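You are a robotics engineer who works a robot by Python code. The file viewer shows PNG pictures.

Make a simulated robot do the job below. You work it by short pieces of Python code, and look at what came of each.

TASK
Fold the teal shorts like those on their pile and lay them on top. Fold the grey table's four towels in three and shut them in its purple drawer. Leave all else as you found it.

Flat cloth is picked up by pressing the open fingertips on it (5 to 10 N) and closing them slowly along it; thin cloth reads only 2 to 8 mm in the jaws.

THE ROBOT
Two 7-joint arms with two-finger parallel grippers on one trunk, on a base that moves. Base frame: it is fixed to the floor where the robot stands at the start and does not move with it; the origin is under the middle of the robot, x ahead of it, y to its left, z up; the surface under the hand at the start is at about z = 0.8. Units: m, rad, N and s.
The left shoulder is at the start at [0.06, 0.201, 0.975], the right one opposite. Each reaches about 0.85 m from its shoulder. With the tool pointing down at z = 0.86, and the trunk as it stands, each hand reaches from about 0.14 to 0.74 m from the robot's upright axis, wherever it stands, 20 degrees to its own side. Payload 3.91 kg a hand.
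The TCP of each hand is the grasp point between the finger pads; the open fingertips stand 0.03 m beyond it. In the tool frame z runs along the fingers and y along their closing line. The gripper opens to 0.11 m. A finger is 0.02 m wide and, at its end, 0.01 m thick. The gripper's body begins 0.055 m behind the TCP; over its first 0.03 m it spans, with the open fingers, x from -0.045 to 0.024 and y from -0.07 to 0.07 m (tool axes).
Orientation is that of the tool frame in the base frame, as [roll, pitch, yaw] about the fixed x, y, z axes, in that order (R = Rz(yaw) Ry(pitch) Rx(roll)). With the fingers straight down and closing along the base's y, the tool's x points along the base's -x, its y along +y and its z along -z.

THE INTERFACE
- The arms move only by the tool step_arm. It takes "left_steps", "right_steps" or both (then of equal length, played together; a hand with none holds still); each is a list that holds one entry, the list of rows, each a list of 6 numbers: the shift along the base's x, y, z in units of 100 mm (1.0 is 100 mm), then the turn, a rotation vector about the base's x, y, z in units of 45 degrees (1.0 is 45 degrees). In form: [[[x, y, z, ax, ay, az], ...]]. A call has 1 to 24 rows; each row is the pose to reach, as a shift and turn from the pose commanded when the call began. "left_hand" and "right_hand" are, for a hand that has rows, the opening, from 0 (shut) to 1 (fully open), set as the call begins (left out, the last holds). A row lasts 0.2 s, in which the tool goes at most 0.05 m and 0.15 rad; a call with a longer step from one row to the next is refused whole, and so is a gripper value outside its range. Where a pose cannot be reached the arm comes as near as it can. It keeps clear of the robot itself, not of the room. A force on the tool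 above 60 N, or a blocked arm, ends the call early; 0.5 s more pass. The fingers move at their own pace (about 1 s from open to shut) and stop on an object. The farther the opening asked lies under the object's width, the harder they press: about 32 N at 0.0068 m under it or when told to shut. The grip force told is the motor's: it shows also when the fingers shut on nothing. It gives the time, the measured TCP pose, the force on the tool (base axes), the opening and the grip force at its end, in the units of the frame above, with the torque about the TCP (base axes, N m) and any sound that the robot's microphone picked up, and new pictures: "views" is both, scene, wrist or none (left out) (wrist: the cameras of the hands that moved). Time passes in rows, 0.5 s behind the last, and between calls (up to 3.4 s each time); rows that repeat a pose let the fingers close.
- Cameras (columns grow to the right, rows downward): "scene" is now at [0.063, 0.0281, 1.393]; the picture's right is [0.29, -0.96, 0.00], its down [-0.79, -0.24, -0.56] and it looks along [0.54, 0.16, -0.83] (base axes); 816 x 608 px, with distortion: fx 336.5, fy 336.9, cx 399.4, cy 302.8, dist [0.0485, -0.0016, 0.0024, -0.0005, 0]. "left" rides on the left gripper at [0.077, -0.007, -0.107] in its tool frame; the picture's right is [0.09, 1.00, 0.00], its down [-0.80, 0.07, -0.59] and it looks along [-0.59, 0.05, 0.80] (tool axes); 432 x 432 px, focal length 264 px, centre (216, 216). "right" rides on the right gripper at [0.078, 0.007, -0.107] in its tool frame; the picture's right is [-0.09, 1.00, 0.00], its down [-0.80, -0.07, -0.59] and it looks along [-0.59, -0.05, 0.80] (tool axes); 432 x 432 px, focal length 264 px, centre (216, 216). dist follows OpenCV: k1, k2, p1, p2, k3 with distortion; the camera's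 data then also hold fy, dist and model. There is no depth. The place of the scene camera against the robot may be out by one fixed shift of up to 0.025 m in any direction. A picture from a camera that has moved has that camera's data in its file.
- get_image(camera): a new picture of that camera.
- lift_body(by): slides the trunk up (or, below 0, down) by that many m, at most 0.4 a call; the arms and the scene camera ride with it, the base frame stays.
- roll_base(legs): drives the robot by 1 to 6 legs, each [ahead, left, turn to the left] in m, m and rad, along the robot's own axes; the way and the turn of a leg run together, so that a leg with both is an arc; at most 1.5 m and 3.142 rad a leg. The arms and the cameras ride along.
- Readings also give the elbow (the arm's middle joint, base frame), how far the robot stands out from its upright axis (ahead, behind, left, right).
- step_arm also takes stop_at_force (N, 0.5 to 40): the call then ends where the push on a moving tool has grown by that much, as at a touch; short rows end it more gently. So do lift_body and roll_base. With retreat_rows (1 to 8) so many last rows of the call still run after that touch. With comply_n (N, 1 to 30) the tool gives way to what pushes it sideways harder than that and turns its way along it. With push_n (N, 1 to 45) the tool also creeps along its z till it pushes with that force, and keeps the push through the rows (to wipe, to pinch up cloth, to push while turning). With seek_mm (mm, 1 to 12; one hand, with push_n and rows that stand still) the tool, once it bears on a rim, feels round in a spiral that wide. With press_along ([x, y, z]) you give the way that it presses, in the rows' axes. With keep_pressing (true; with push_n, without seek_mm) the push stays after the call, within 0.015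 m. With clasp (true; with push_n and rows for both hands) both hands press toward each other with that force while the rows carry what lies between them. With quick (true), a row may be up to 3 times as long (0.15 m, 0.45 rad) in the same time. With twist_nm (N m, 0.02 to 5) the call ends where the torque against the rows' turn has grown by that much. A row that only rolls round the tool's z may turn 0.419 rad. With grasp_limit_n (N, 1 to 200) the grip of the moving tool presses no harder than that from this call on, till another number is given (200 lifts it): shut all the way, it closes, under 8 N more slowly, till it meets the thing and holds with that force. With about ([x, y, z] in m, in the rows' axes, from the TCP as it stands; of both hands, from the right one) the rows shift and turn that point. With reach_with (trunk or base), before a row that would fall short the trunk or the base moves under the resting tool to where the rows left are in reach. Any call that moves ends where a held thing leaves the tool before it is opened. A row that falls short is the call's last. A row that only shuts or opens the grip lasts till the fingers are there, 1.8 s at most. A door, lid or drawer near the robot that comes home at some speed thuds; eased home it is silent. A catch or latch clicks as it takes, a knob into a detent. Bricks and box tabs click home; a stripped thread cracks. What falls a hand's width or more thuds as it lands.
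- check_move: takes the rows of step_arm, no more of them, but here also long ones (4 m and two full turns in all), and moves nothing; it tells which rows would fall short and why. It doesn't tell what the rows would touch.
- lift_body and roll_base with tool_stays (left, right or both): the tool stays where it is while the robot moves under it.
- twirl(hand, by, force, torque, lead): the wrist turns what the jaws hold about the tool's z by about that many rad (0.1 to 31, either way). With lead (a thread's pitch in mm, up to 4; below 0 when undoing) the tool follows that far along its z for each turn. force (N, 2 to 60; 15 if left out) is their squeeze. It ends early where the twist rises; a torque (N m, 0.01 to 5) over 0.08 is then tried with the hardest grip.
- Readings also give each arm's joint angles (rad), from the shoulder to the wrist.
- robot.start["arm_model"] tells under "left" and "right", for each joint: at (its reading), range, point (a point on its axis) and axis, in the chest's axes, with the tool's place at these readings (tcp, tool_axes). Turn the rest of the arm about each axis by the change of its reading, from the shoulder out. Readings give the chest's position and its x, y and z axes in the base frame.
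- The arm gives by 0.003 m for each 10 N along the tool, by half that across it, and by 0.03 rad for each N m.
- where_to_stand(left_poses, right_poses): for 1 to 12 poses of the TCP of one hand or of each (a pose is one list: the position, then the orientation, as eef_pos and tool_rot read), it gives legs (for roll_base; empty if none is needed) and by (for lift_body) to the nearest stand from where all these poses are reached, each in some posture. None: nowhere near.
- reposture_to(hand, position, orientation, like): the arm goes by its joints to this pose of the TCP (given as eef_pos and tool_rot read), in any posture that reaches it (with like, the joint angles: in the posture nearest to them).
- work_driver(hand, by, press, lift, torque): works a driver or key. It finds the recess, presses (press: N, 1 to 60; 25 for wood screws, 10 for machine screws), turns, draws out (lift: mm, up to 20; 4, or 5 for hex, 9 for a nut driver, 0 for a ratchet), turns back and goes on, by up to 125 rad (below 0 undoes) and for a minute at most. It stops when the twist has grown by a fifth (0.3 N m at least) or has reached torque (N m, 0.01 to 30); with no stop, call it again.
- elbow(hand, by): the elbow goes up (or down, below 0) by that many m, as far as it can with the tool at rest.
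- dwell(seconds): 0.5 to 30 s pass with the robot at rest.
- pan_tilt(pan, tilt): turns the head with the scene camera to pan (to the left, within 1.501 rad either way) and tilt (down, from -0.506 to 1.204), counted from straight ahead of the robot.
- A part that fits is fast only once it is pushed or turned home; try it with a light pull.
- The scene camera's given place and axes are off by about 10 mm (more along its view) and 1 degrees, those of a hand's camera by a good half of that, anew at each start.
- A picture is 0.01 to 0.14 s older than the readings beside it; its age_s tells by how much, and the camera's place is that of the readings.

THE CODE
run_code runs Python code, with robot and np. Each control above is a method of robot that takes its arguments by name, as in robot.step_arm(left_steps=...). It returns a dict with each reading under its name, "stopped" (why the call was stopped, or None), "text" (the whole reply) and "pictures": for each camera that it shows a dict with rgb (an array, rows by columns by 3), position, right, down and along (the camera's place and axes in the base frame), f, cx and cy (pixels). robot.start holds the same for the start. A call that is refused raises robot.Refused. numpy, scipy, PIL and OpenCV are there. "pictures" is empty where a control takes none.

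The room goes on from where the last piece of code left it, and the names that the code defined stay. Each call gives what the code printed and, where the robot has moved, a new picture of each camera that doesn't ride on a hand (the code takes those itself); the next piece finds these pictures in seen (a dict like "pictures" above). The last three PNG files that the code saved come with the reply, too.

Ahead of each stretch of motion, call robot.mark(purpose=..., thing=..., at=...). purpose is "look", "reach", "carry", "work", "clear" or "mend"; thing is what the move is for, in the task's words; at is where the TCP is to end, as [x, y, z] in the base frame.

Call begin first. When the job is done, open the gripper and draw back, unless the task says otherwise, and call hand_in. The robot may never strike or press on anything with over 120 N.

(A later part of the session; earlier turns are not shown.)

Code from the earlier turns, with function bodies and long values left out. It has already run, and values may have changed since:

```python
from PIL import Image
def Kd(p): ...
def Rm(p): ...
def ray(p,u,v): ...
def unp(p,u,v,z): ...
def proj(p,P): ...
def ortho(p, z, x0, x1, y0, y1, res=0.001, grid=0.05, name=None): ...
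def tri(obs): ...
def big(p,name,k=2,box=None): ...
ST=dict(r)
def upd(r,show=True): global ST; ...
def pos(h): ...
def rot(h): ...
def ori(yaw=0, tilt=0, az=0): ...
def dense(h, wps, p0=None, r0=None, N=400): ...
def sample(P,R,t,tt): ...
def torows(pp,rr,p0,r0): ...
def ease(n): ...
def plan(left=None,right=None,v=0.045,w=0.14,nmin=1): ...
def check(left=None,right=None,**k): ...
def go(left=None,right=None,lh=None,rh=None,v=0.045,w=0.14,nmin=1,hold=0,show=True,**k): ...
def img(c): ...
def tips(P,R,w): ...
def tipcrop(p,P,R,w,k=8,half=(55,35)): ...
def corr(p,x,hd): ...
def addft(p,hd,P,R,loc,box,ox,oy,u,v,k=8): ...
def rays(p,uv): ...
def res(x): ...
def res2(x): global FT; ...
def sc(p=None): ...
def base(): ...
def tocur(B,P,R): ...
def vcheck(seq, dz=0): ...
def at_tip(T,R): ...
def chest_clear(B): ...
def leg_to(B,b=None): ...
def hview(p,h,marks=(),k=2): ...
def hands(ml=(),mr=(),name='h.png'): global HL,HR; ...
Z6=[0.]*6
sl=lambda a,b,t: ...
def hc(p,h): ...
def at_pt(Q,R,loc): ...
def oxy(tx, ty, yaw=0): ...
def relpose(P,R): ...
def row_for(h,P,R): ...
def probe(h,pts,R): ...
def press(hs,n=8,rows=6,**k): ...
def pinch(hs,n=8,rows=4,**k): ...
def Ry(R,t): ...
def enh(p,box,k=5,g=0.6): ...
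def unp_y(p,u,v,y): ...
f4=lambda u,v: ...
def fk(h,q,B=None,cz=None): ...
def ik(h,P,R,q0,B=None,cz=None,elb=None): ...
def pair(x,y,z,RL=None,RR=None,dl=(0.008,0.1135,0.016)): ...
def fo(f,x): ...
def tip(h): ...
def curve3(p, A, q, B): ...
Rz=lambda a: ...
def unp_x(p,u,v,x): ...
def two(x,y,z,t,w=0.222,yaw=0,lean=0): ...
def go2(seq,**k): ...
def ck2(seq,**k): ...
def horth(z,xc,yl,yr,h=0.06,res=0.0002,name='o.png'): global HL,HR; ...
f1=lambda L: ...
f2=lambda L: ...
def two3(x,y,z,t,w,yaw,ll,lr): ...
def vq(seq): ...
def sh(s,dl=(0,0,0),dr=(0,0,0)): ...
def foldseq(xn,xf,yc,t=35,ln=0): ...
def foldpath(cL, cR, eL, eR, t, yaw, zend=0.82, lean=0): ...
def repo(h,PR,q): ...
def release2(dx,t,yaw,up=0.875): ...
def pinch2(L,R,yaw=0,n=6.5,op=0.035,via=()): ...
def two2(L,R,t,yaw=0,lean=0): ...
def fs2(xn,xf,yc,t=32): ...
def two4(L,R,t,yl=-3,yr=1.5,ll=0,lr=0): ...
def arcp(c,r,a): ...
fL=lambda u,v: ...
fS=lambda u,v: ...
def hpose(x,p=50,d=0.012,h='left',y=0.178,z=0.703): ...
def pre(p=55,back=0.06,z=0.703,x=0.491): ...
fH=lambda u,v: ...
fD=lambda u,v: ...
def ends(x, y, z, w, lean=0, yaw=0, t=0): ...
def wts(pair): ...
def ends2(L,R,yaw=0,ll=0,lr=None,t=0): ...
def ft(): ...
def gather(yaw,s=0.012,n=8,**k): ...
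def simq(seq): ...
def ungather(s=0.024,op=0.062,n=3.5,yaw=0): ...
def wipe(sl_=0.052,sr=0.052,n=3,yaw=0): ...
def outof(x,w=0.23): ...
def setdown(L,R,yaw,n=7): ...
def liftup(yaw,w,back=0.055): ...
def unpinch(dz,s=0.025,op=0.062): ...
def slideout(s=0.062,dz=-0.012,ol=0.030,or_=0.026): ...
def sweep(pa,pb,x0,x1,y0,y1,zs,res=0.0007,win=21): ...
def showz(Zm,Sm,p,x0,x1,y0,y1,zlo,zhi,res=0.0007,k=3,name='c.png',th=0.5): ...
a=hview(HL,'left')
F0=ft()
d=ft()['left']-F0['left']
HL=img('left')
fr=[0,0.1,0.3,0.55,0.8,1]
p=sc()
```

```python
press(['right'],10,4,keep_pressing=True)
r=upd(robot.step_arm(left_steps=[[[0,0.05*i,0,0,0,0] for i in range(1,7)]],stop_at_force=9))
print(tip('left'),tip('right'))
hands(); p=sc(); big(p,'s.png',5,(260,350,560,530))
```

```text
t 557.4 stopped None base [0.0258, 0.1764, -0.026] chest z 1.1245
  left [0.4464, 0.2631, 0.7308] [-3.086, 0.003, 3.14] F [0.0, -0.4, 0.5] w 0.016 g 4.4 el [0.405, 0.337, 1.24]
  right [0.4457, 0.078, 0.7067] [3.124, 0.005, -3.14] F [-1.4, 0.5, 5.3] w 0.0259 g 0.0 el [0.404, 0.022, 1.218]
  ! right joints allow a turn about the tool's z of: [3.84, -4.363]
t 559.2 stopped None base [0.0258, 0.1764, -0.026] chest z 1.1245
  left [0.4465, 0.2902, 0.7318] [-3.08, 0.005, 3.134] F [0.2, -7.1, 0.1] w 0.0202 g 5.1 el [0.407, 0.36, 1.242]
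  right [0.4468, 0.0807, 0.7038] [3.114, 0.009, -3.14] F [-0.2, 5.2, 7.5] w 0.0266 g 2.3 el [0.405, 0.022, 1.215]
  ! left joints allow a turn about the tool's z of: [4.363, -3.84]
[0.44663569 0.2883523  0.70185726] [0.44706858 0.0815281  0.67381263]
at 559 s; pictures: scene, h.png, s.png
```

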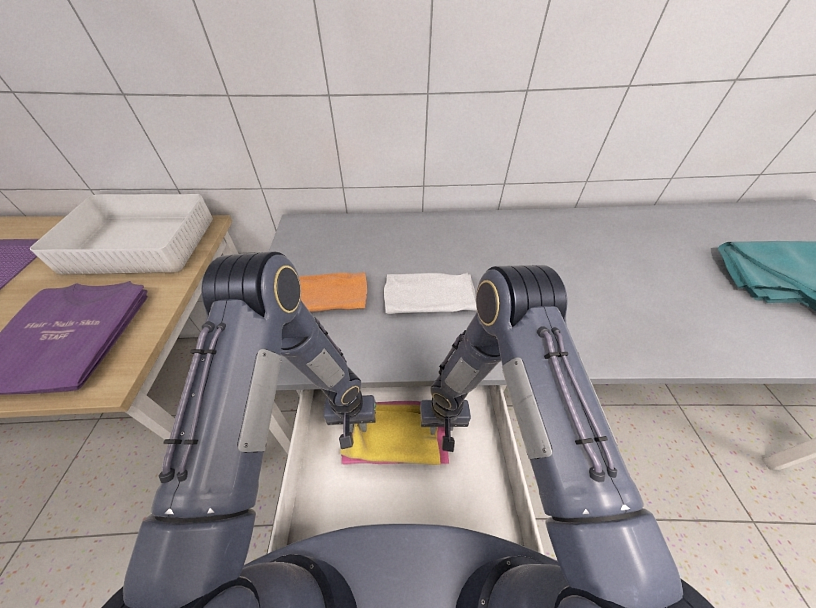

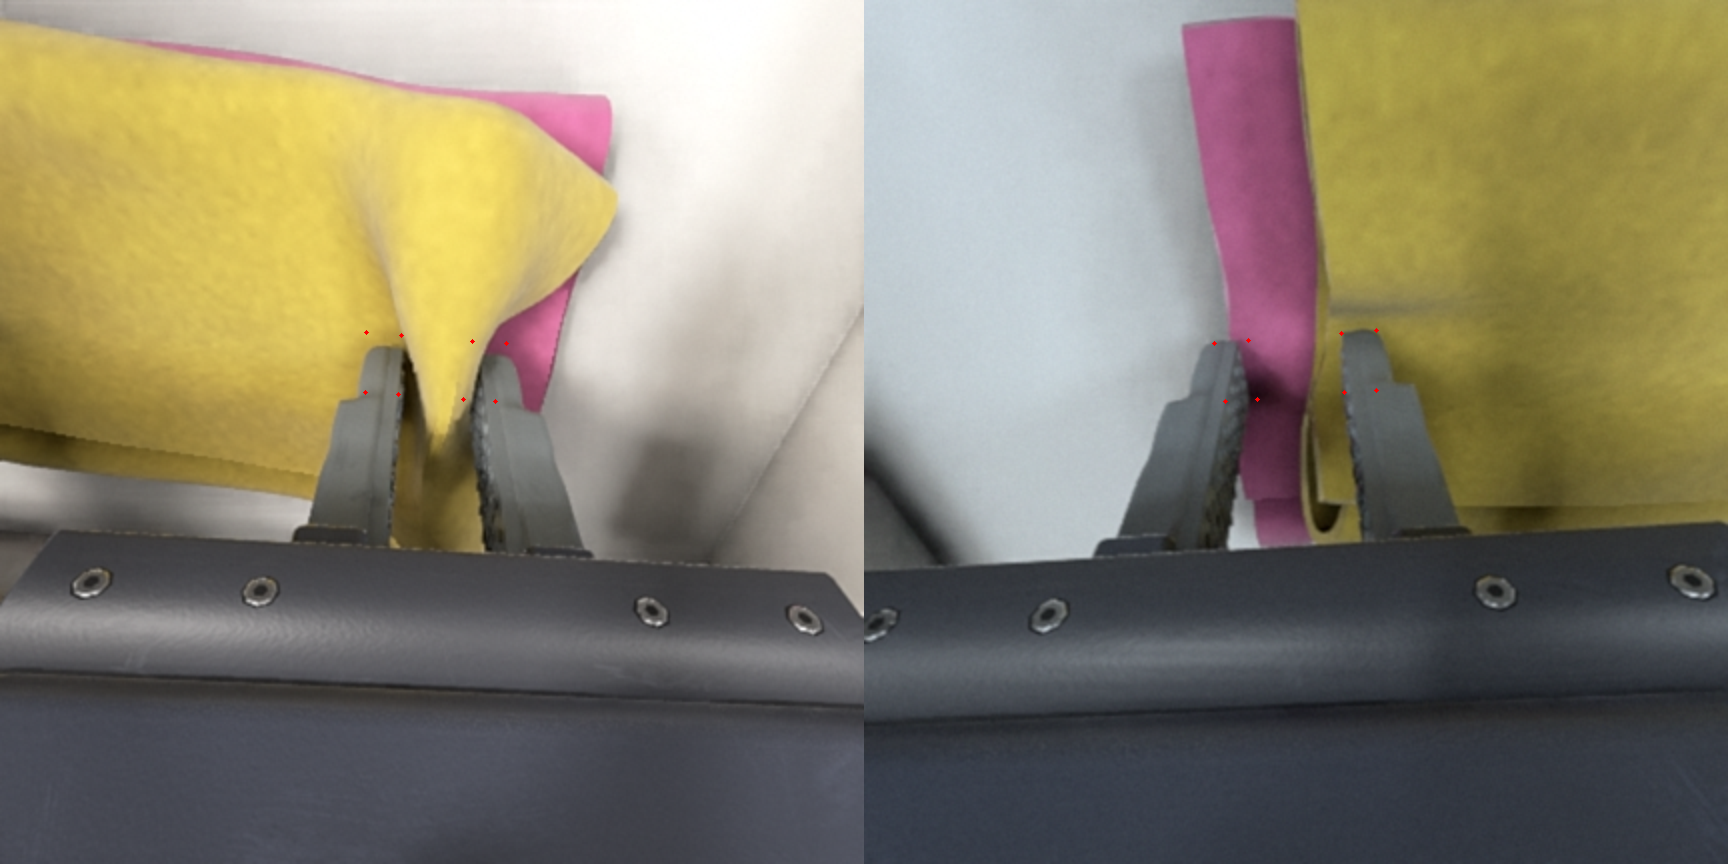

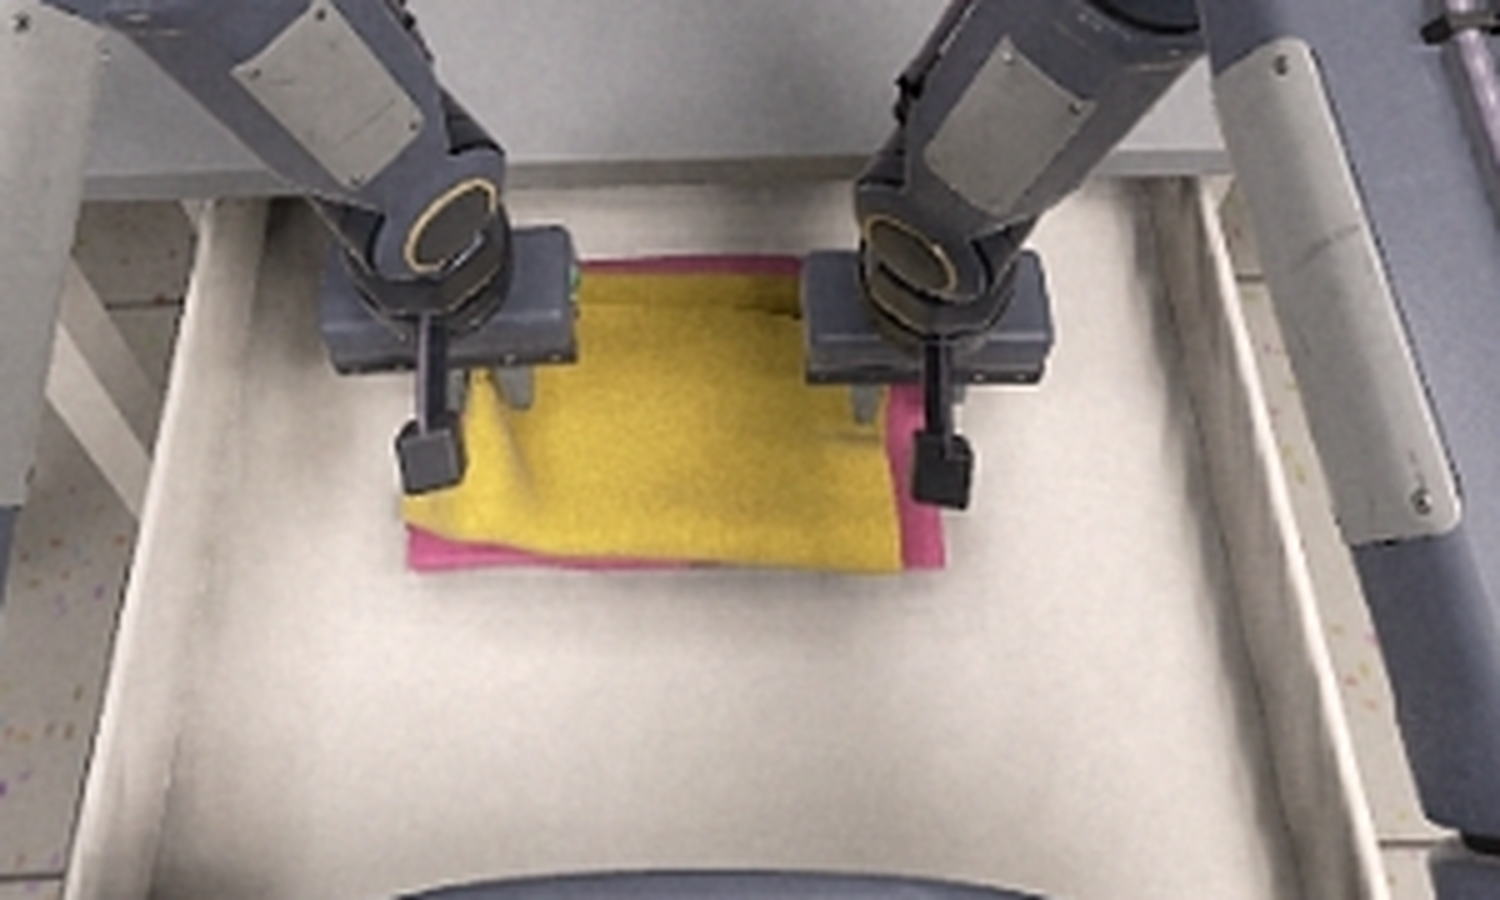

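```python
upd(robot.step_arm(left_steps=[[[0,0.01*i,0,0,0,0] for i in range(1,3)]+[[0,0.02+0.07*i,0,0,0,0] for i in range(1,5)]],left_hand=0.0245/0.11,grasp_limit_n=200))
print(tip('left'),tip('right'))
hands(); p=sc(); big(p,'s.png',5,(260,350,560,530))
```

```text
t 562.0 stopped None base [0.0258, 0.1764, -0.026] chest z 1.1245
  left [0.4465, 0.3238, 0.7308] [-3.089, 0.004, 3.138] F [0.3, 0.7, 1.2] w 0.0243 g 0.2 el [0.408, 0.385, 1.242]
  right [0.4467, 0.0801, 0.7022] [3.117, 0.009, -3.14] F [0.0, 3.4, 9.5] w 0.0262 g 1.1 el [0.405, 0.022, 1.213]
  ! left joints allow a turn about the tool's z of: [4.189, -4.014]
[0.44661417 0.32222253 0.70084172] [0.44696874 0.08083813 0.67221029]
at 562 s; pictures: scene, h.png, s.png
```

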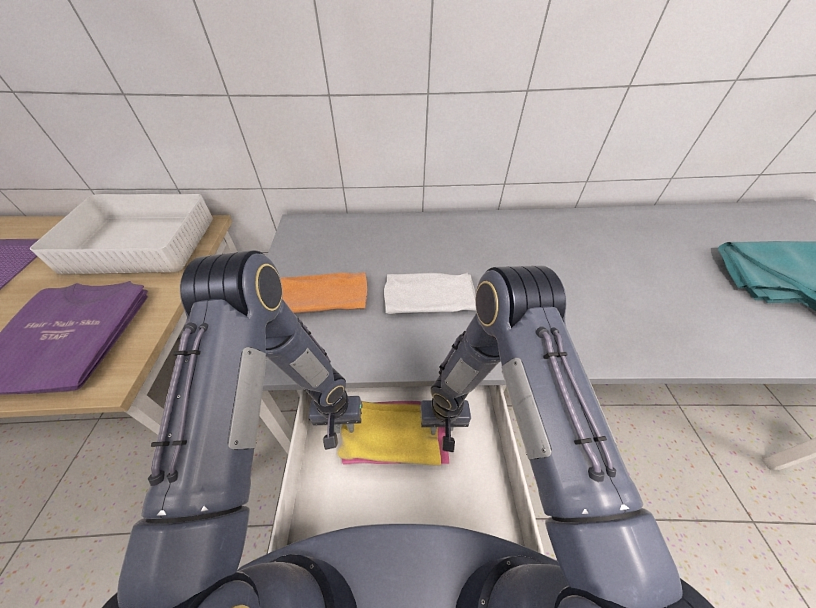

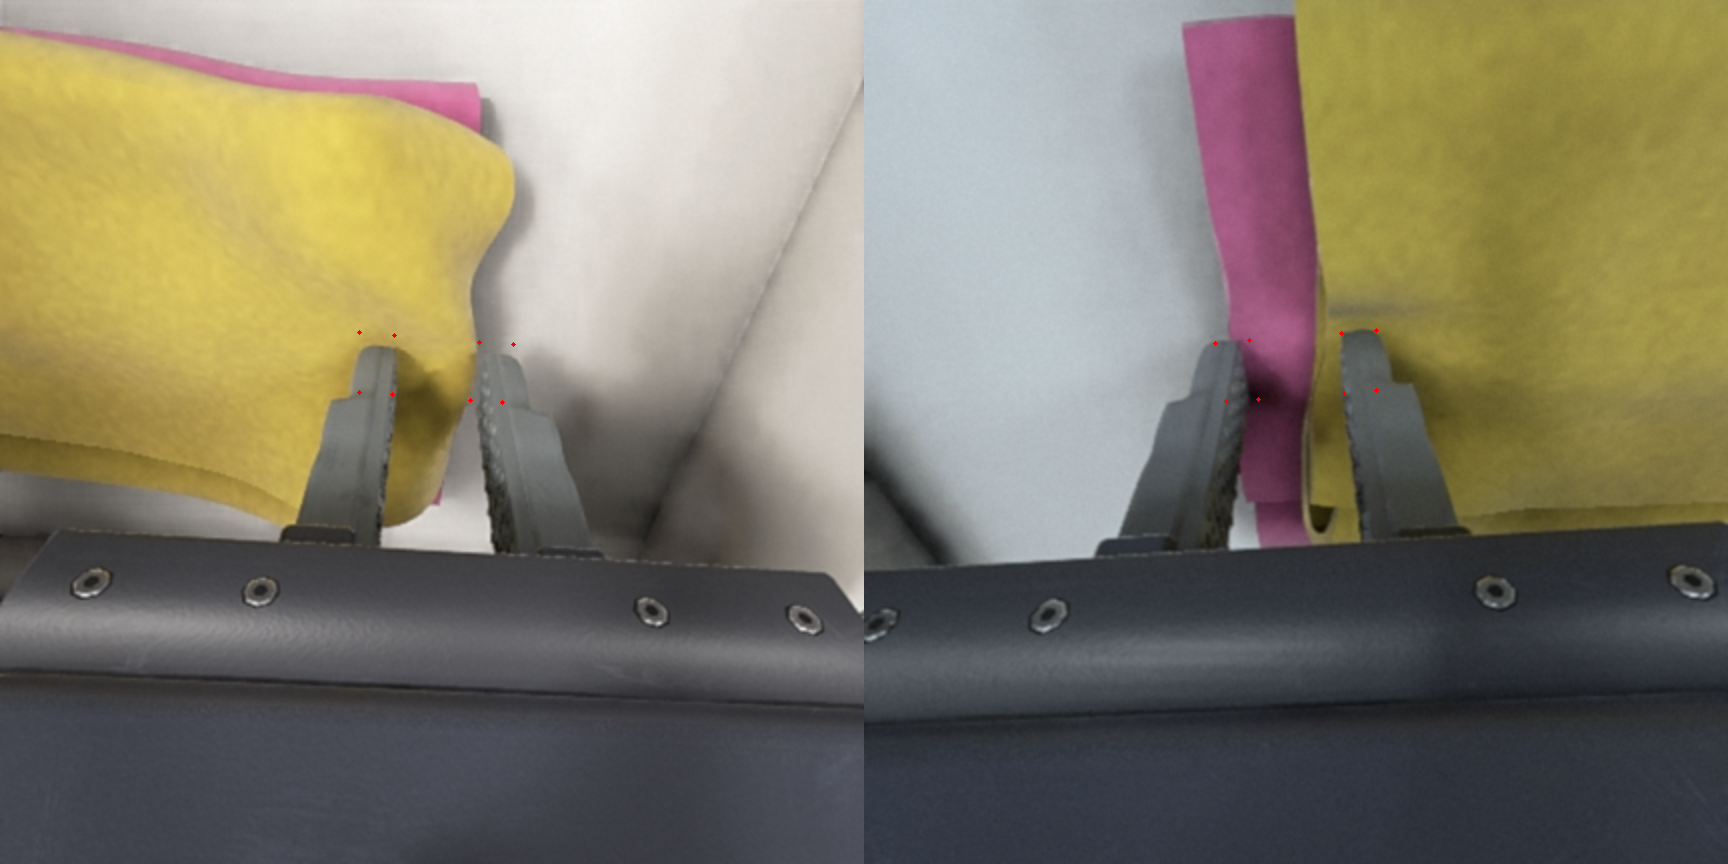

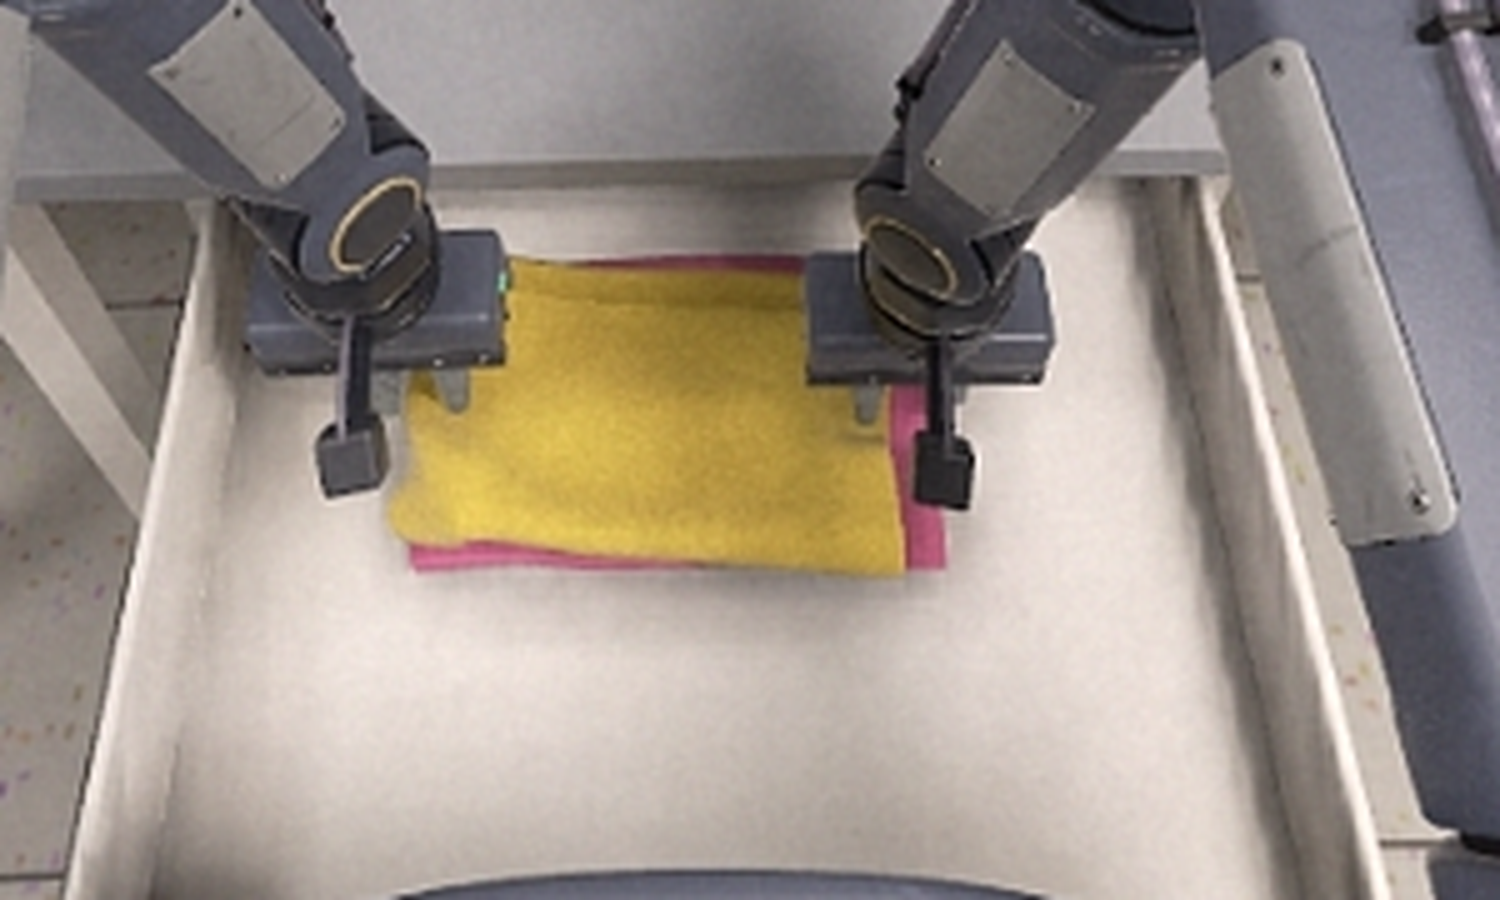

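```python
upd(robot.step_arm(left_steps=[[[0,0.03,0,0,0,0],[0,0.06,0,0,0,0],[0,0.06,-0.04,0,0,0],[0,0.06,-0.09,0,0,0],[0,0.06,-0.125,0,0,0]]],left_hand=0.037/0.11))
print(tip('left'))
hands()
```

```text
t 563.3 stopped None base [0.0258, 0.1764, -0.026] chest z 1.1245
  left [0.4467, 0.33, 0.7188] [-3.088, 0.002, 3.138] F [-0.4, 0.2, 2.1] w 0.0371 g 0.2 el [0.411, 0.389, 1.231]
  right [0.4467, 0.0801, 0.7022] [3.117, 0.009, -3.14] F [0.1, 3.2, 9.7] w 0.0262 g 1.1 el [0.405, 0.022, 1.213]
  ! left joints allow a turn about the tool's z of: [4.189, -4.014]
[0.44675414 0.32839279 0.68884313]
at 563 s; pictures: scene, h.png
```

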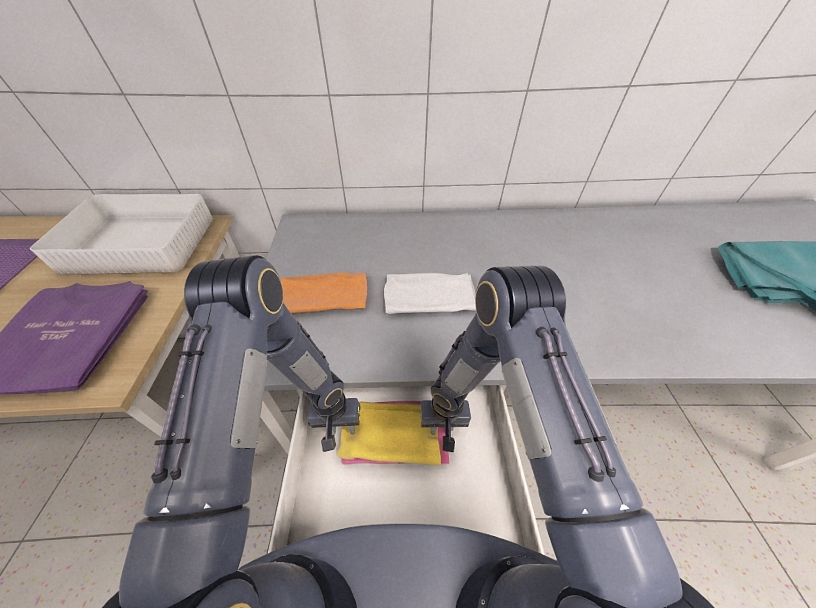

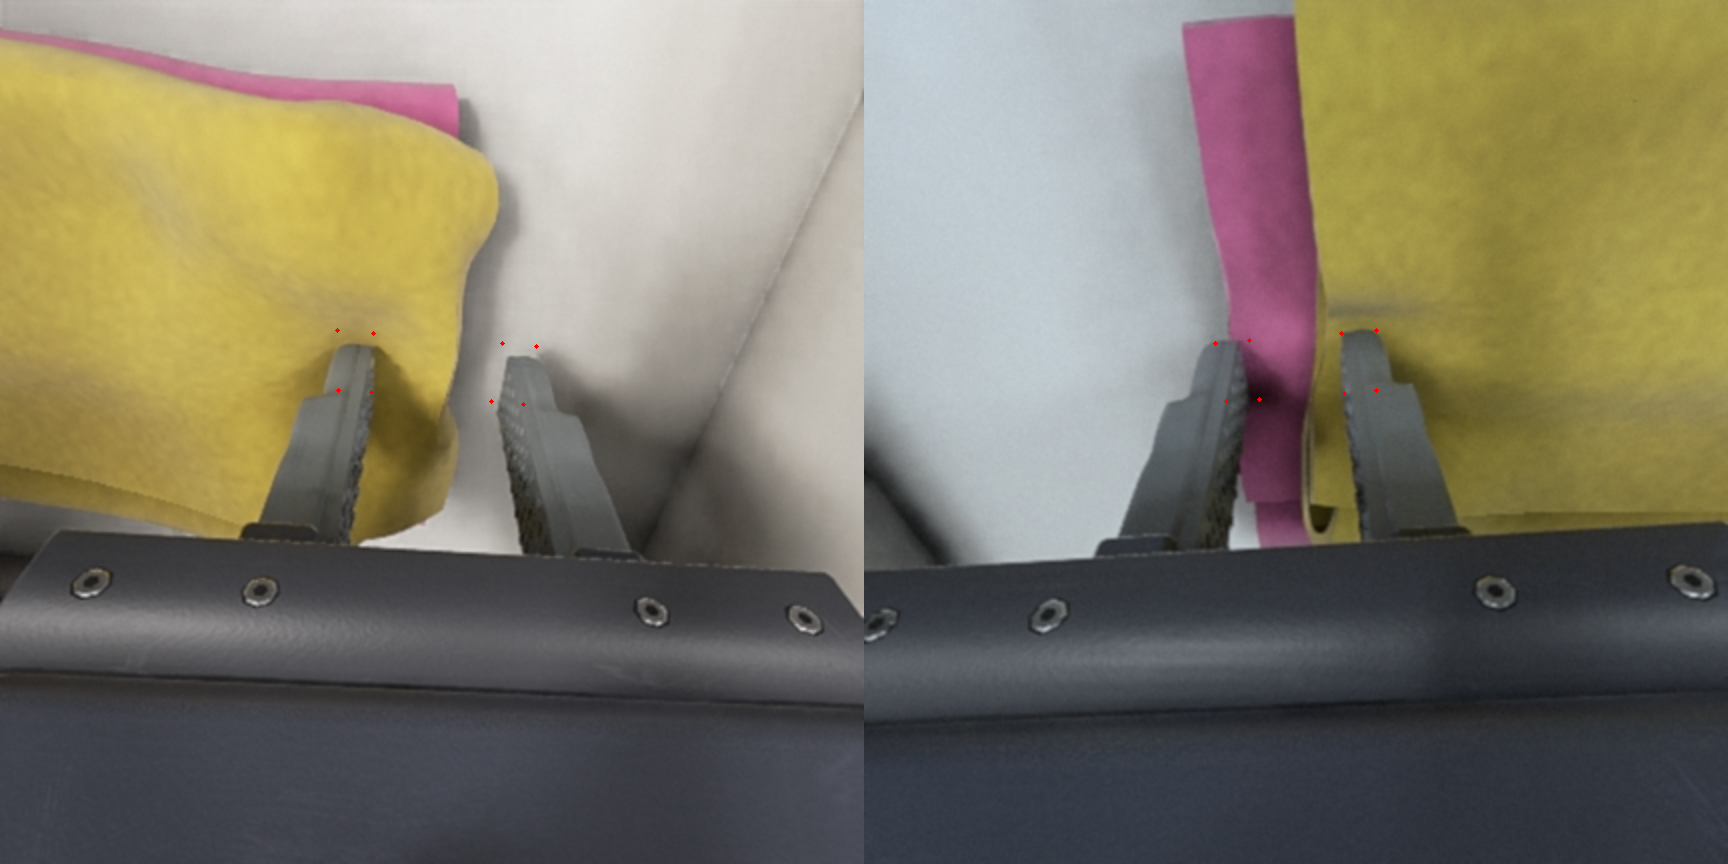

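```python
upd(robot.step_arm(left_steps=[[[0,-0.08*f,-0.03*min(1,3*f),0,0,0] for f in(0.3,0.65,1,1)]],left_hand=0))
HL=img('left'); a=hview(HL,'left')
upd(robot.step_arm(left_steps=[[[0,0.0,0.07,0,0,0],[0,0.02,0.15,0,0,0],[0,0.04,0.2,0,0,0]]]))
HL=img('left'); Image.fromarray(np.hstack([a,hview(HL,'left')])).save('h.png'); print(tip('left'))
p=sc(); big(p,'s.png',5,(260,350,560,530))
```

```text
t 564.8 stopped None base [0.0258, 0.1764, -0.026] chest z 1.1245
  left [0.4469, 0.3215, 0.7157] [-3.088, 0.0, 3.138] F [0.1, 0.4, 2.2] w 0.0038 g 32.2 el [0.413, 0.38, 1.228]
  right [0.4467, 0.0801, 0.7022] [3.117, 0.009, -3.14] F [0.0, 3.3, 9.6] w 0.0262 g 1.5 el [0.405, 0.022, 1.213]
  ! left joints allow a turn about the tool's z of: [4.189, -4.014]
t 565.7 stopped None base [0.0258, 0.1764, -0.026] chest z 1.1245
  left [0.4464, 0.3247, 0.735] [-3.086, 0.0, 3.138] F [-0.1, -0.4, 0.9] w 0.0038 g 32.1 el [0.406, 0.389, 1.246]
  right [0.4467, 0.0801, 0.7022] [3.117, 0.009, -3.14] F [0.0, 3.3, 9.5] w 0.0262 g 1.5 el [0.405, 0.022, 1.213]
  ! left joints allow a turn about the tool's z of: [4.189, -4.014]
[0.44639401 0.32303309 0.70504635]
at 566 s; pictures: scene, h.png, s.png
```

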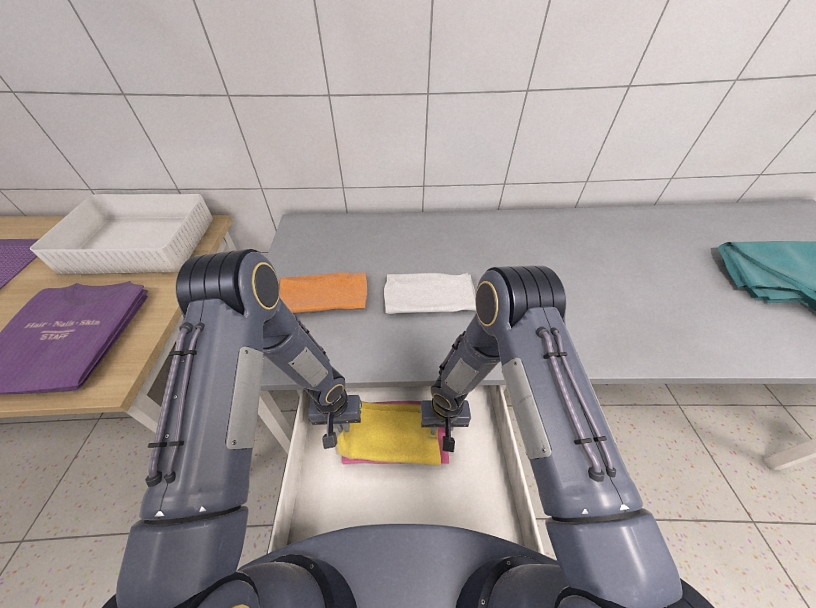

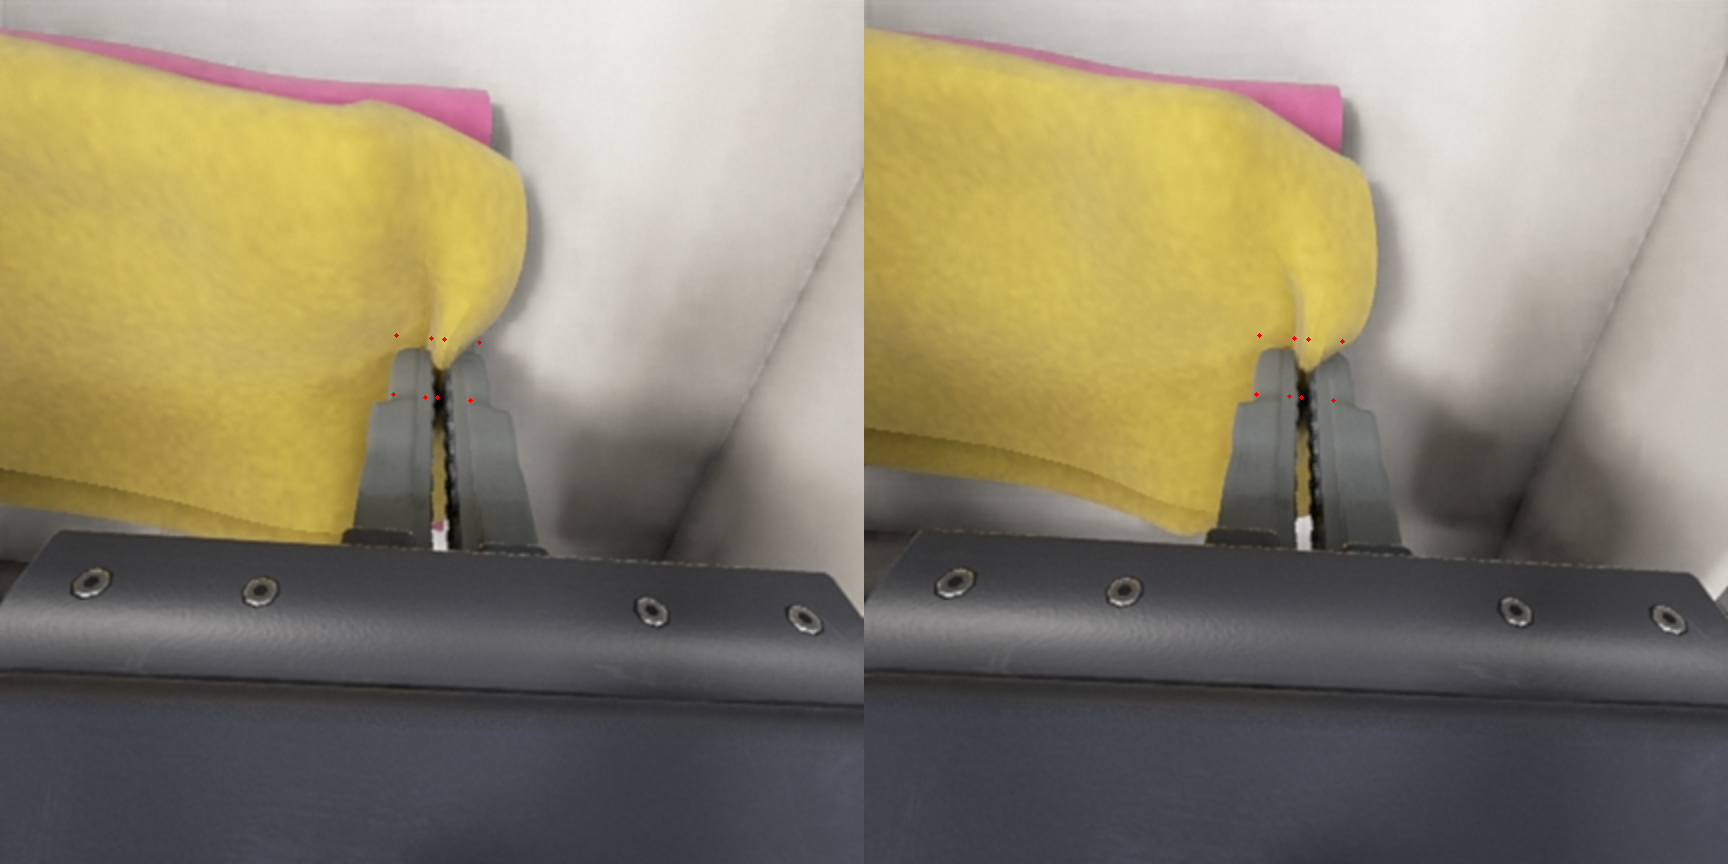

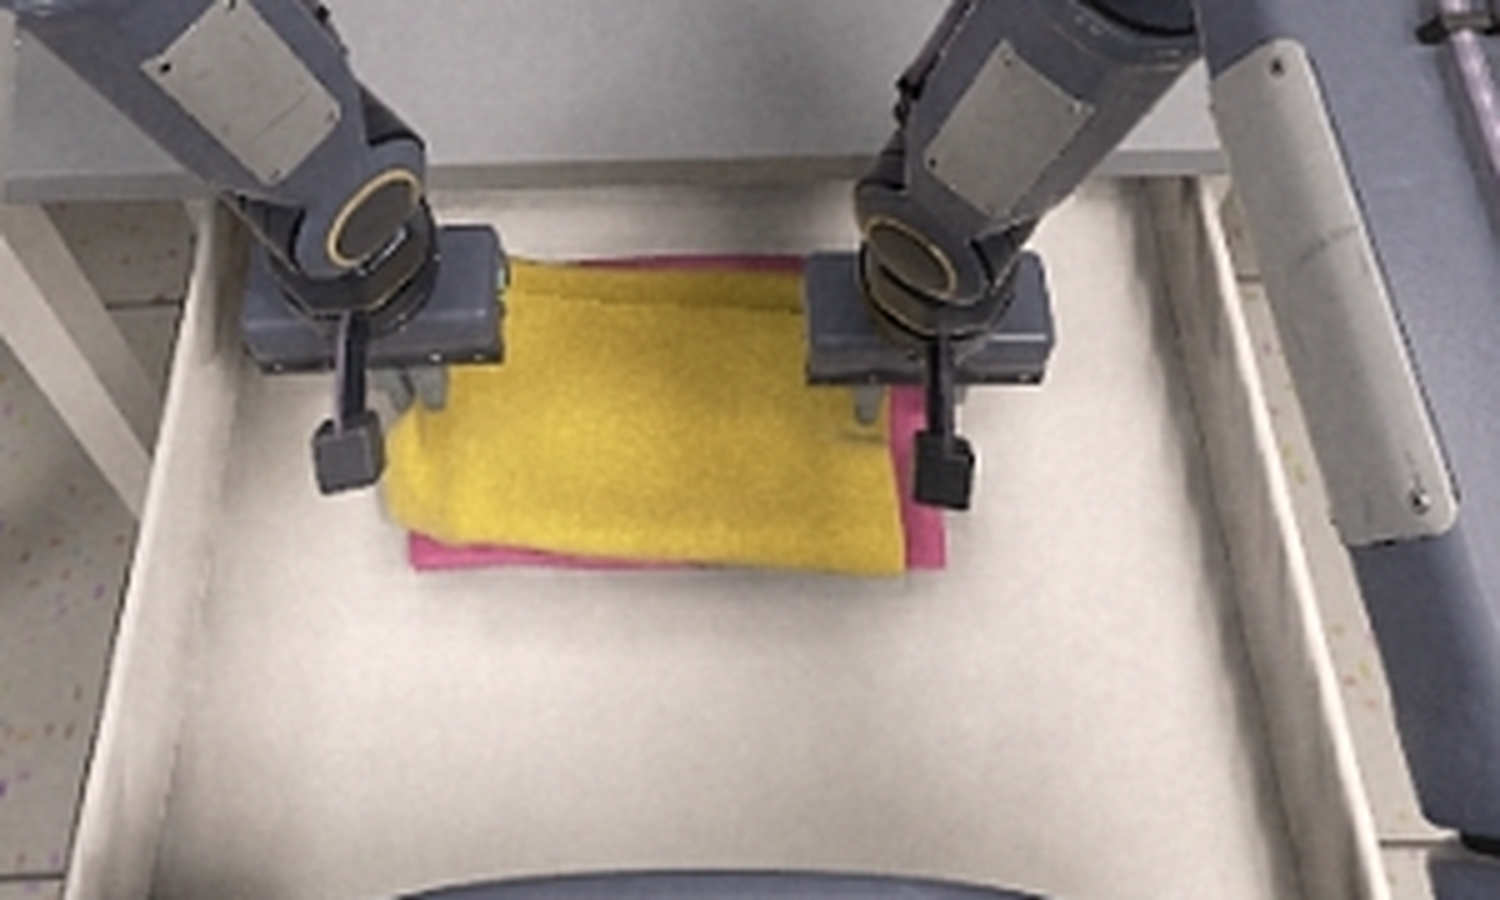

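```python
s=[at_tip([0.4465,0.3205,0.716],oxy(0,-24,0))]
check(s,v=0.02,w=0.1)
go(s,v=0.02,w=0.1); print(ST['left_joint angles'])
HL=img('left'); Image.fromarray(hview(HL,'left',[],3)).save('h.png'); print(tip('left'))
```

```text
n 5 every row is in reach
t 567.2 stopped None base [0.0258, 0.1764, -0.026] chest z 1.1245
  left [0.447, 0.3335, 0.7431] [-2.733, -0.002, -3.142] F [0.0, 0.1, 0.7] w 0.0038 g 32.5 el [0.367, 0.562, 1.196]
  right [0.4467, 0.0801, 0.7022] [3.117, 0.009, -3.14] F [0.0, 3.1, 9.5] w 0.0262 g 1.3 el [0.405, 0.022, 1.213]
  ! left joints allow a turn about the tool's z of: [3.665, -4.363]
[0.506, 1.173, 0.265, 1.799, -0.77, 0.272, 0.375]
[0.44694008 0.32158048 0.71556963]
at 567 s; pictures: scene, h.png
```

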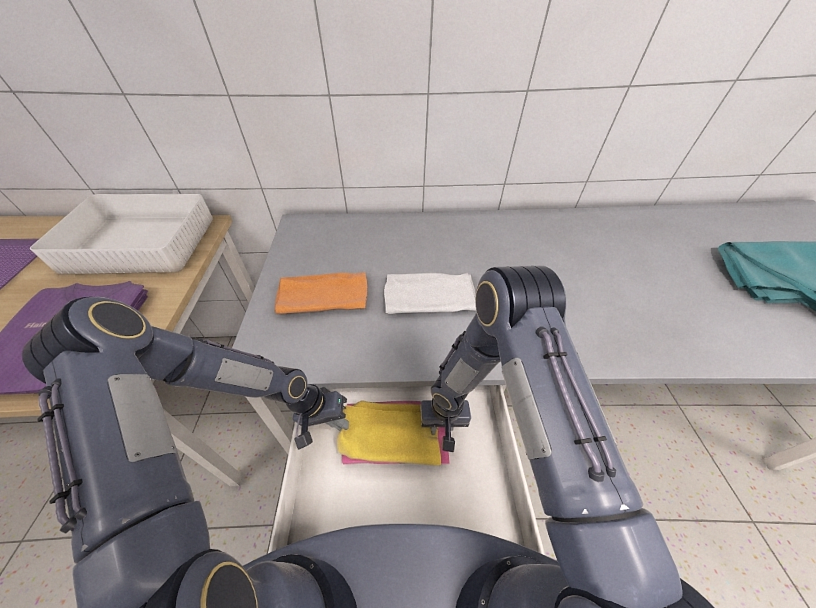

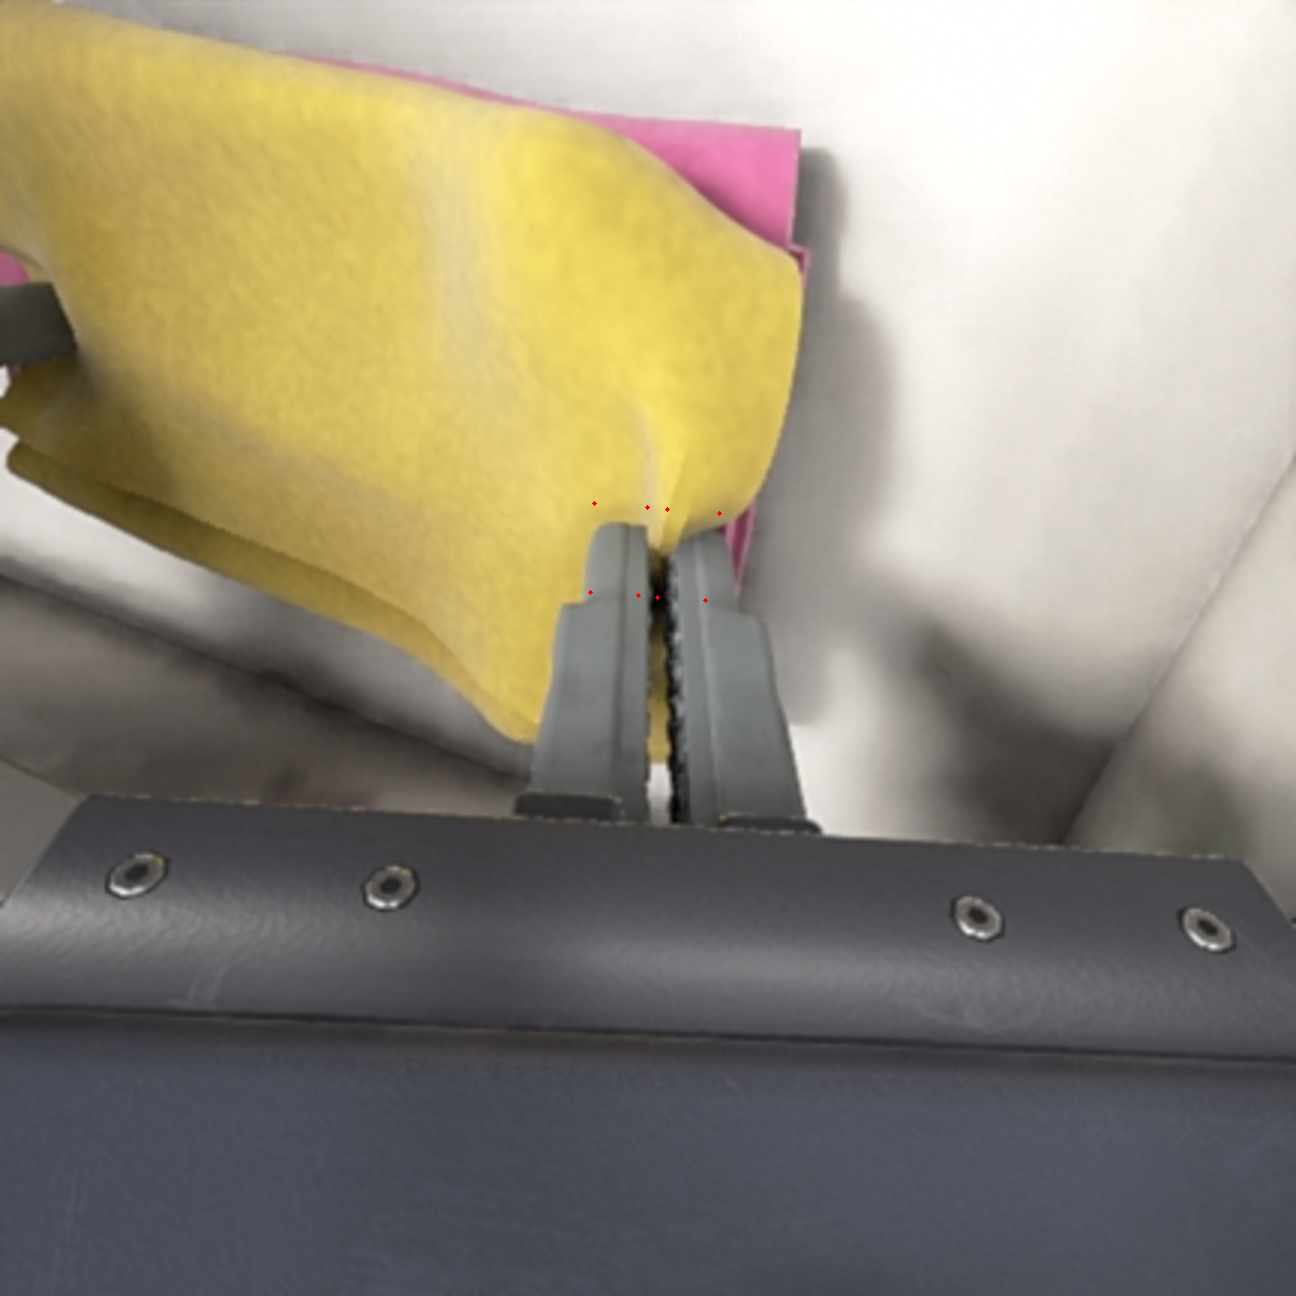

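```python
upd(robot.step_arm(left_steps=[[Z6]],left_hand=0.03/0.11),False)
go([at_tip([0.4465,0.326,0.735],oxy(0,-14,0)),at_tip([0.447,0.308,0.74],oxy(0,-1,0))],lh=0.074/0.11,v=0.02,w=0.1); print(ST['left_joint angles'])
HL=img('left'); Image.fromarray(np.hstack([hview(HL,'left'),ortho(hc(HL,'left'),0.69,0.35,0.5228,0.22,0.39,0.0002,0.01)[:864]])).save('h.png'); print(tip('left'))
```

```text
t 569.6 stopped None base [0.0258, 0.1765, -0.026] chest z 1.1241
  left [0.4473, 0.3086, 0.7704] [-3.124, 0.003, -3.142] F [0.5, 0.5, 0.8] w 0.0742 g 0.1 el [0.392, 0.375, 1.277]
  right [0.4467, 0.08, 0.7023] [3.117, 0.009, -3.14] F [-0.1, 2.9, 9.5] w 0.0262 g 1.6 el [0.405, 0.022, 1.213]
  ! left joints allow a turn about the tool's z of: [4.189, -3.84]
[-0.171, 1.131, -0.182, 1.859, -0.745, 0.248, 0.846]
[0.44738977 0.30807221 0.74040478]
at 570 s; pictures: scene, h.png
```

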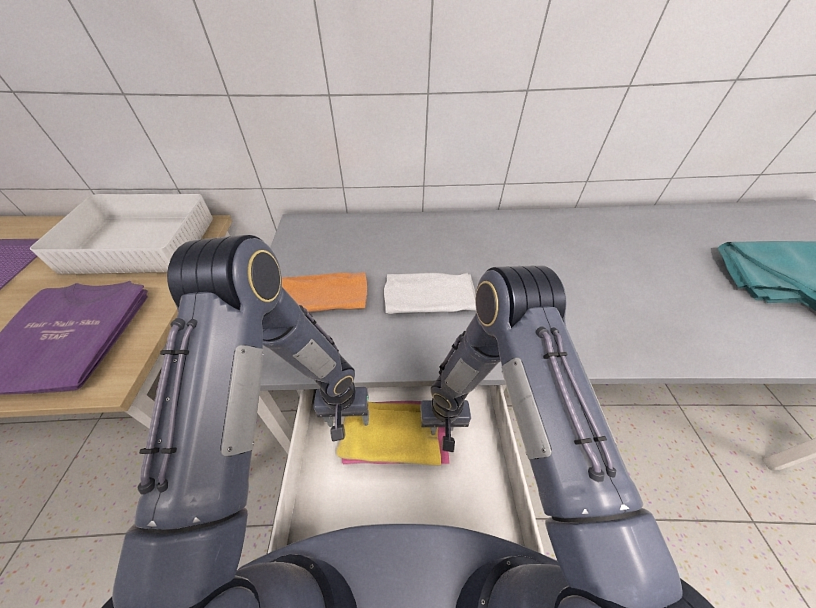

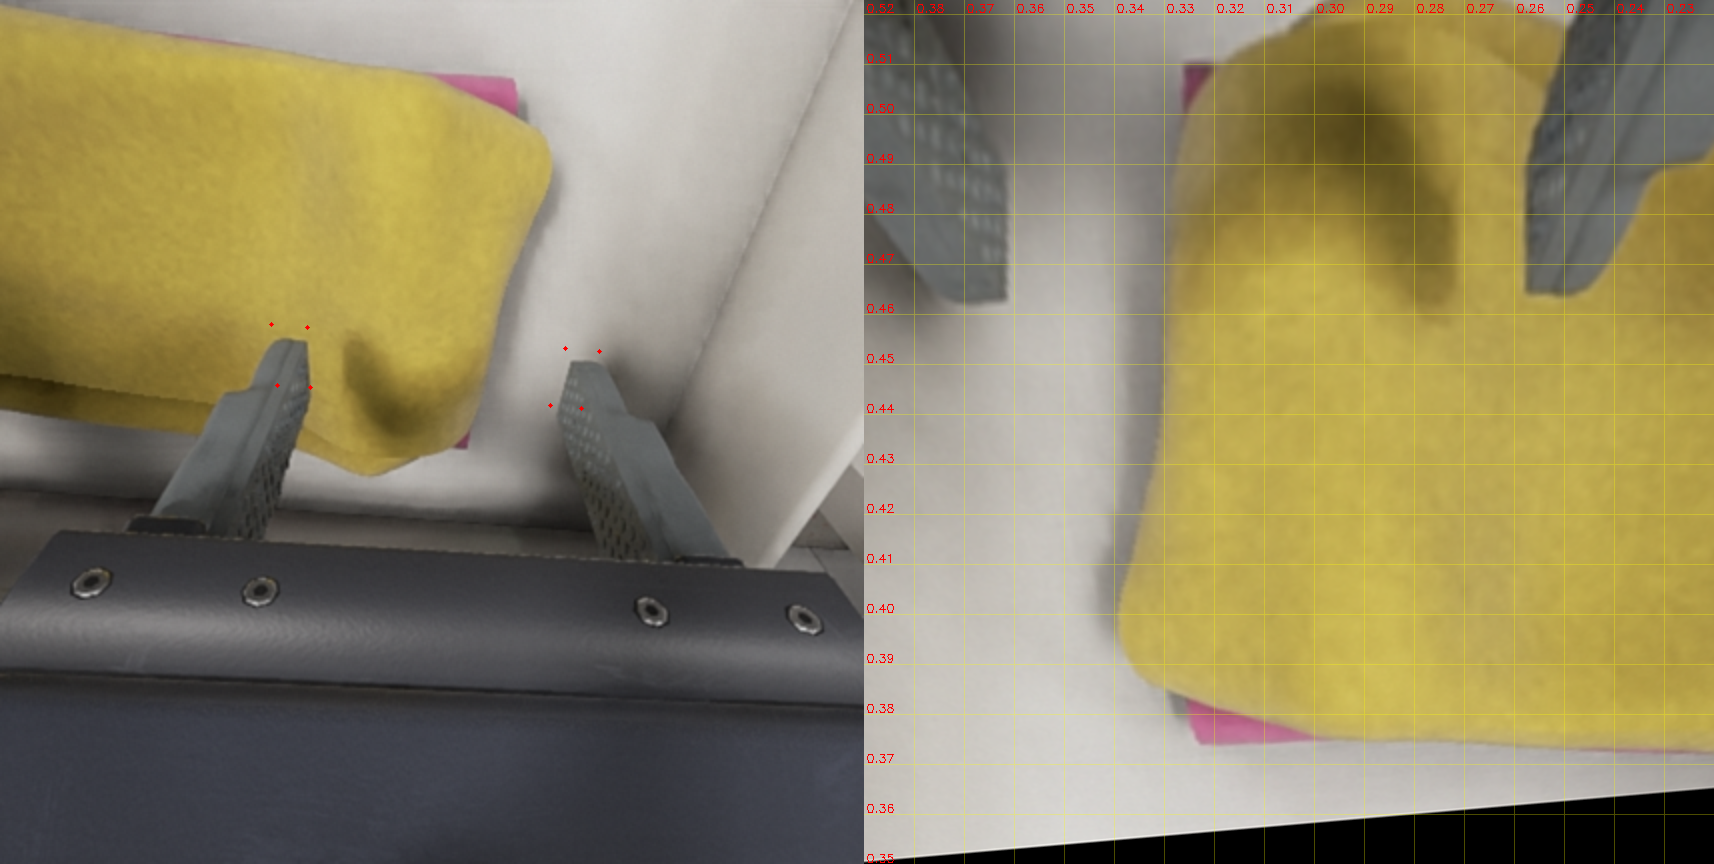

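```python
go([at_tip([0.447,0.305,0.692],oxy(0,-1,0))],v=0.025,show=False)
upd(robot.step_arm(left_steps=[[[0,-0.24*f,0,0,0,0] for f in(0.25,0.55,0.85,1)]],left_hand=0))
L=tip('left')
go([at_tip([0.447,L[1]-0.001,0.70],oxy(0,-1,0)),at_tip([0.447,L[1]-0.002,0.708],oxy(0,-1,0)),at_tip([0.447,L[1]-0.002,0.710],oxy(0,-1,0))],[at_tip([0.447,0.079,0.695],oxy(0,1,0)),at_tip([0.447,0.060,0.70],oxy(0,0,0)),at_tip([0.447,0.056,0.685],oxy(0,0,0))],v=0.015)
print(tip('left'),tip('right'))
hands()
```

```text
t 572.7 stopped None base [0.0258, 0.1764, -0.026] chest z 1.1242
  left [0.4469, 0.2804, 0.7221] [-3.126, -0.004, -3.141] F [-0.2, -1.5, 1.2] w 0.0128 g 31.8 el [0.408, 0.337, 1.233]
  right [0.4467, 0.08, 0.7023] [3.115, 0.009, -3.14] F [-0.2, 3.7, 9.9] w 0.0266 g 1.2 el [0.405, 0.022, 1.213]
  ! left joints allow a turn about the tool's z of: [4.363, -3.84]
t 574.1 stopped None base [0.0258, 0.1764, -0.026] chest z 1.1241
  left [0.4469, 0.2785, 0.74] [-3.122, 0.004, 3.14] F [0.0, 0.2, 0.8] w 0.0125 g 31.6 el [0.402, 0.338, 1.25]
  right [0.4463, 0.0533, 0.7115] [-3.133, -0.009, -3.14] F [-0.2, 0.2, 0.0] w 0.0259 g 0.0 el [0.404, 0.007, 1.223]
  ! left joints allow a turn about the tool's z of: [4.363, -3.84]
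  ! right joints allow a turn about the tool's z of: [3.84, -4.189]
[0.44701904 0.27791207 0.710006  ] [0.44603042 0.05304179 0.68150232]
at 574 s; pictures: scene, h.png
```

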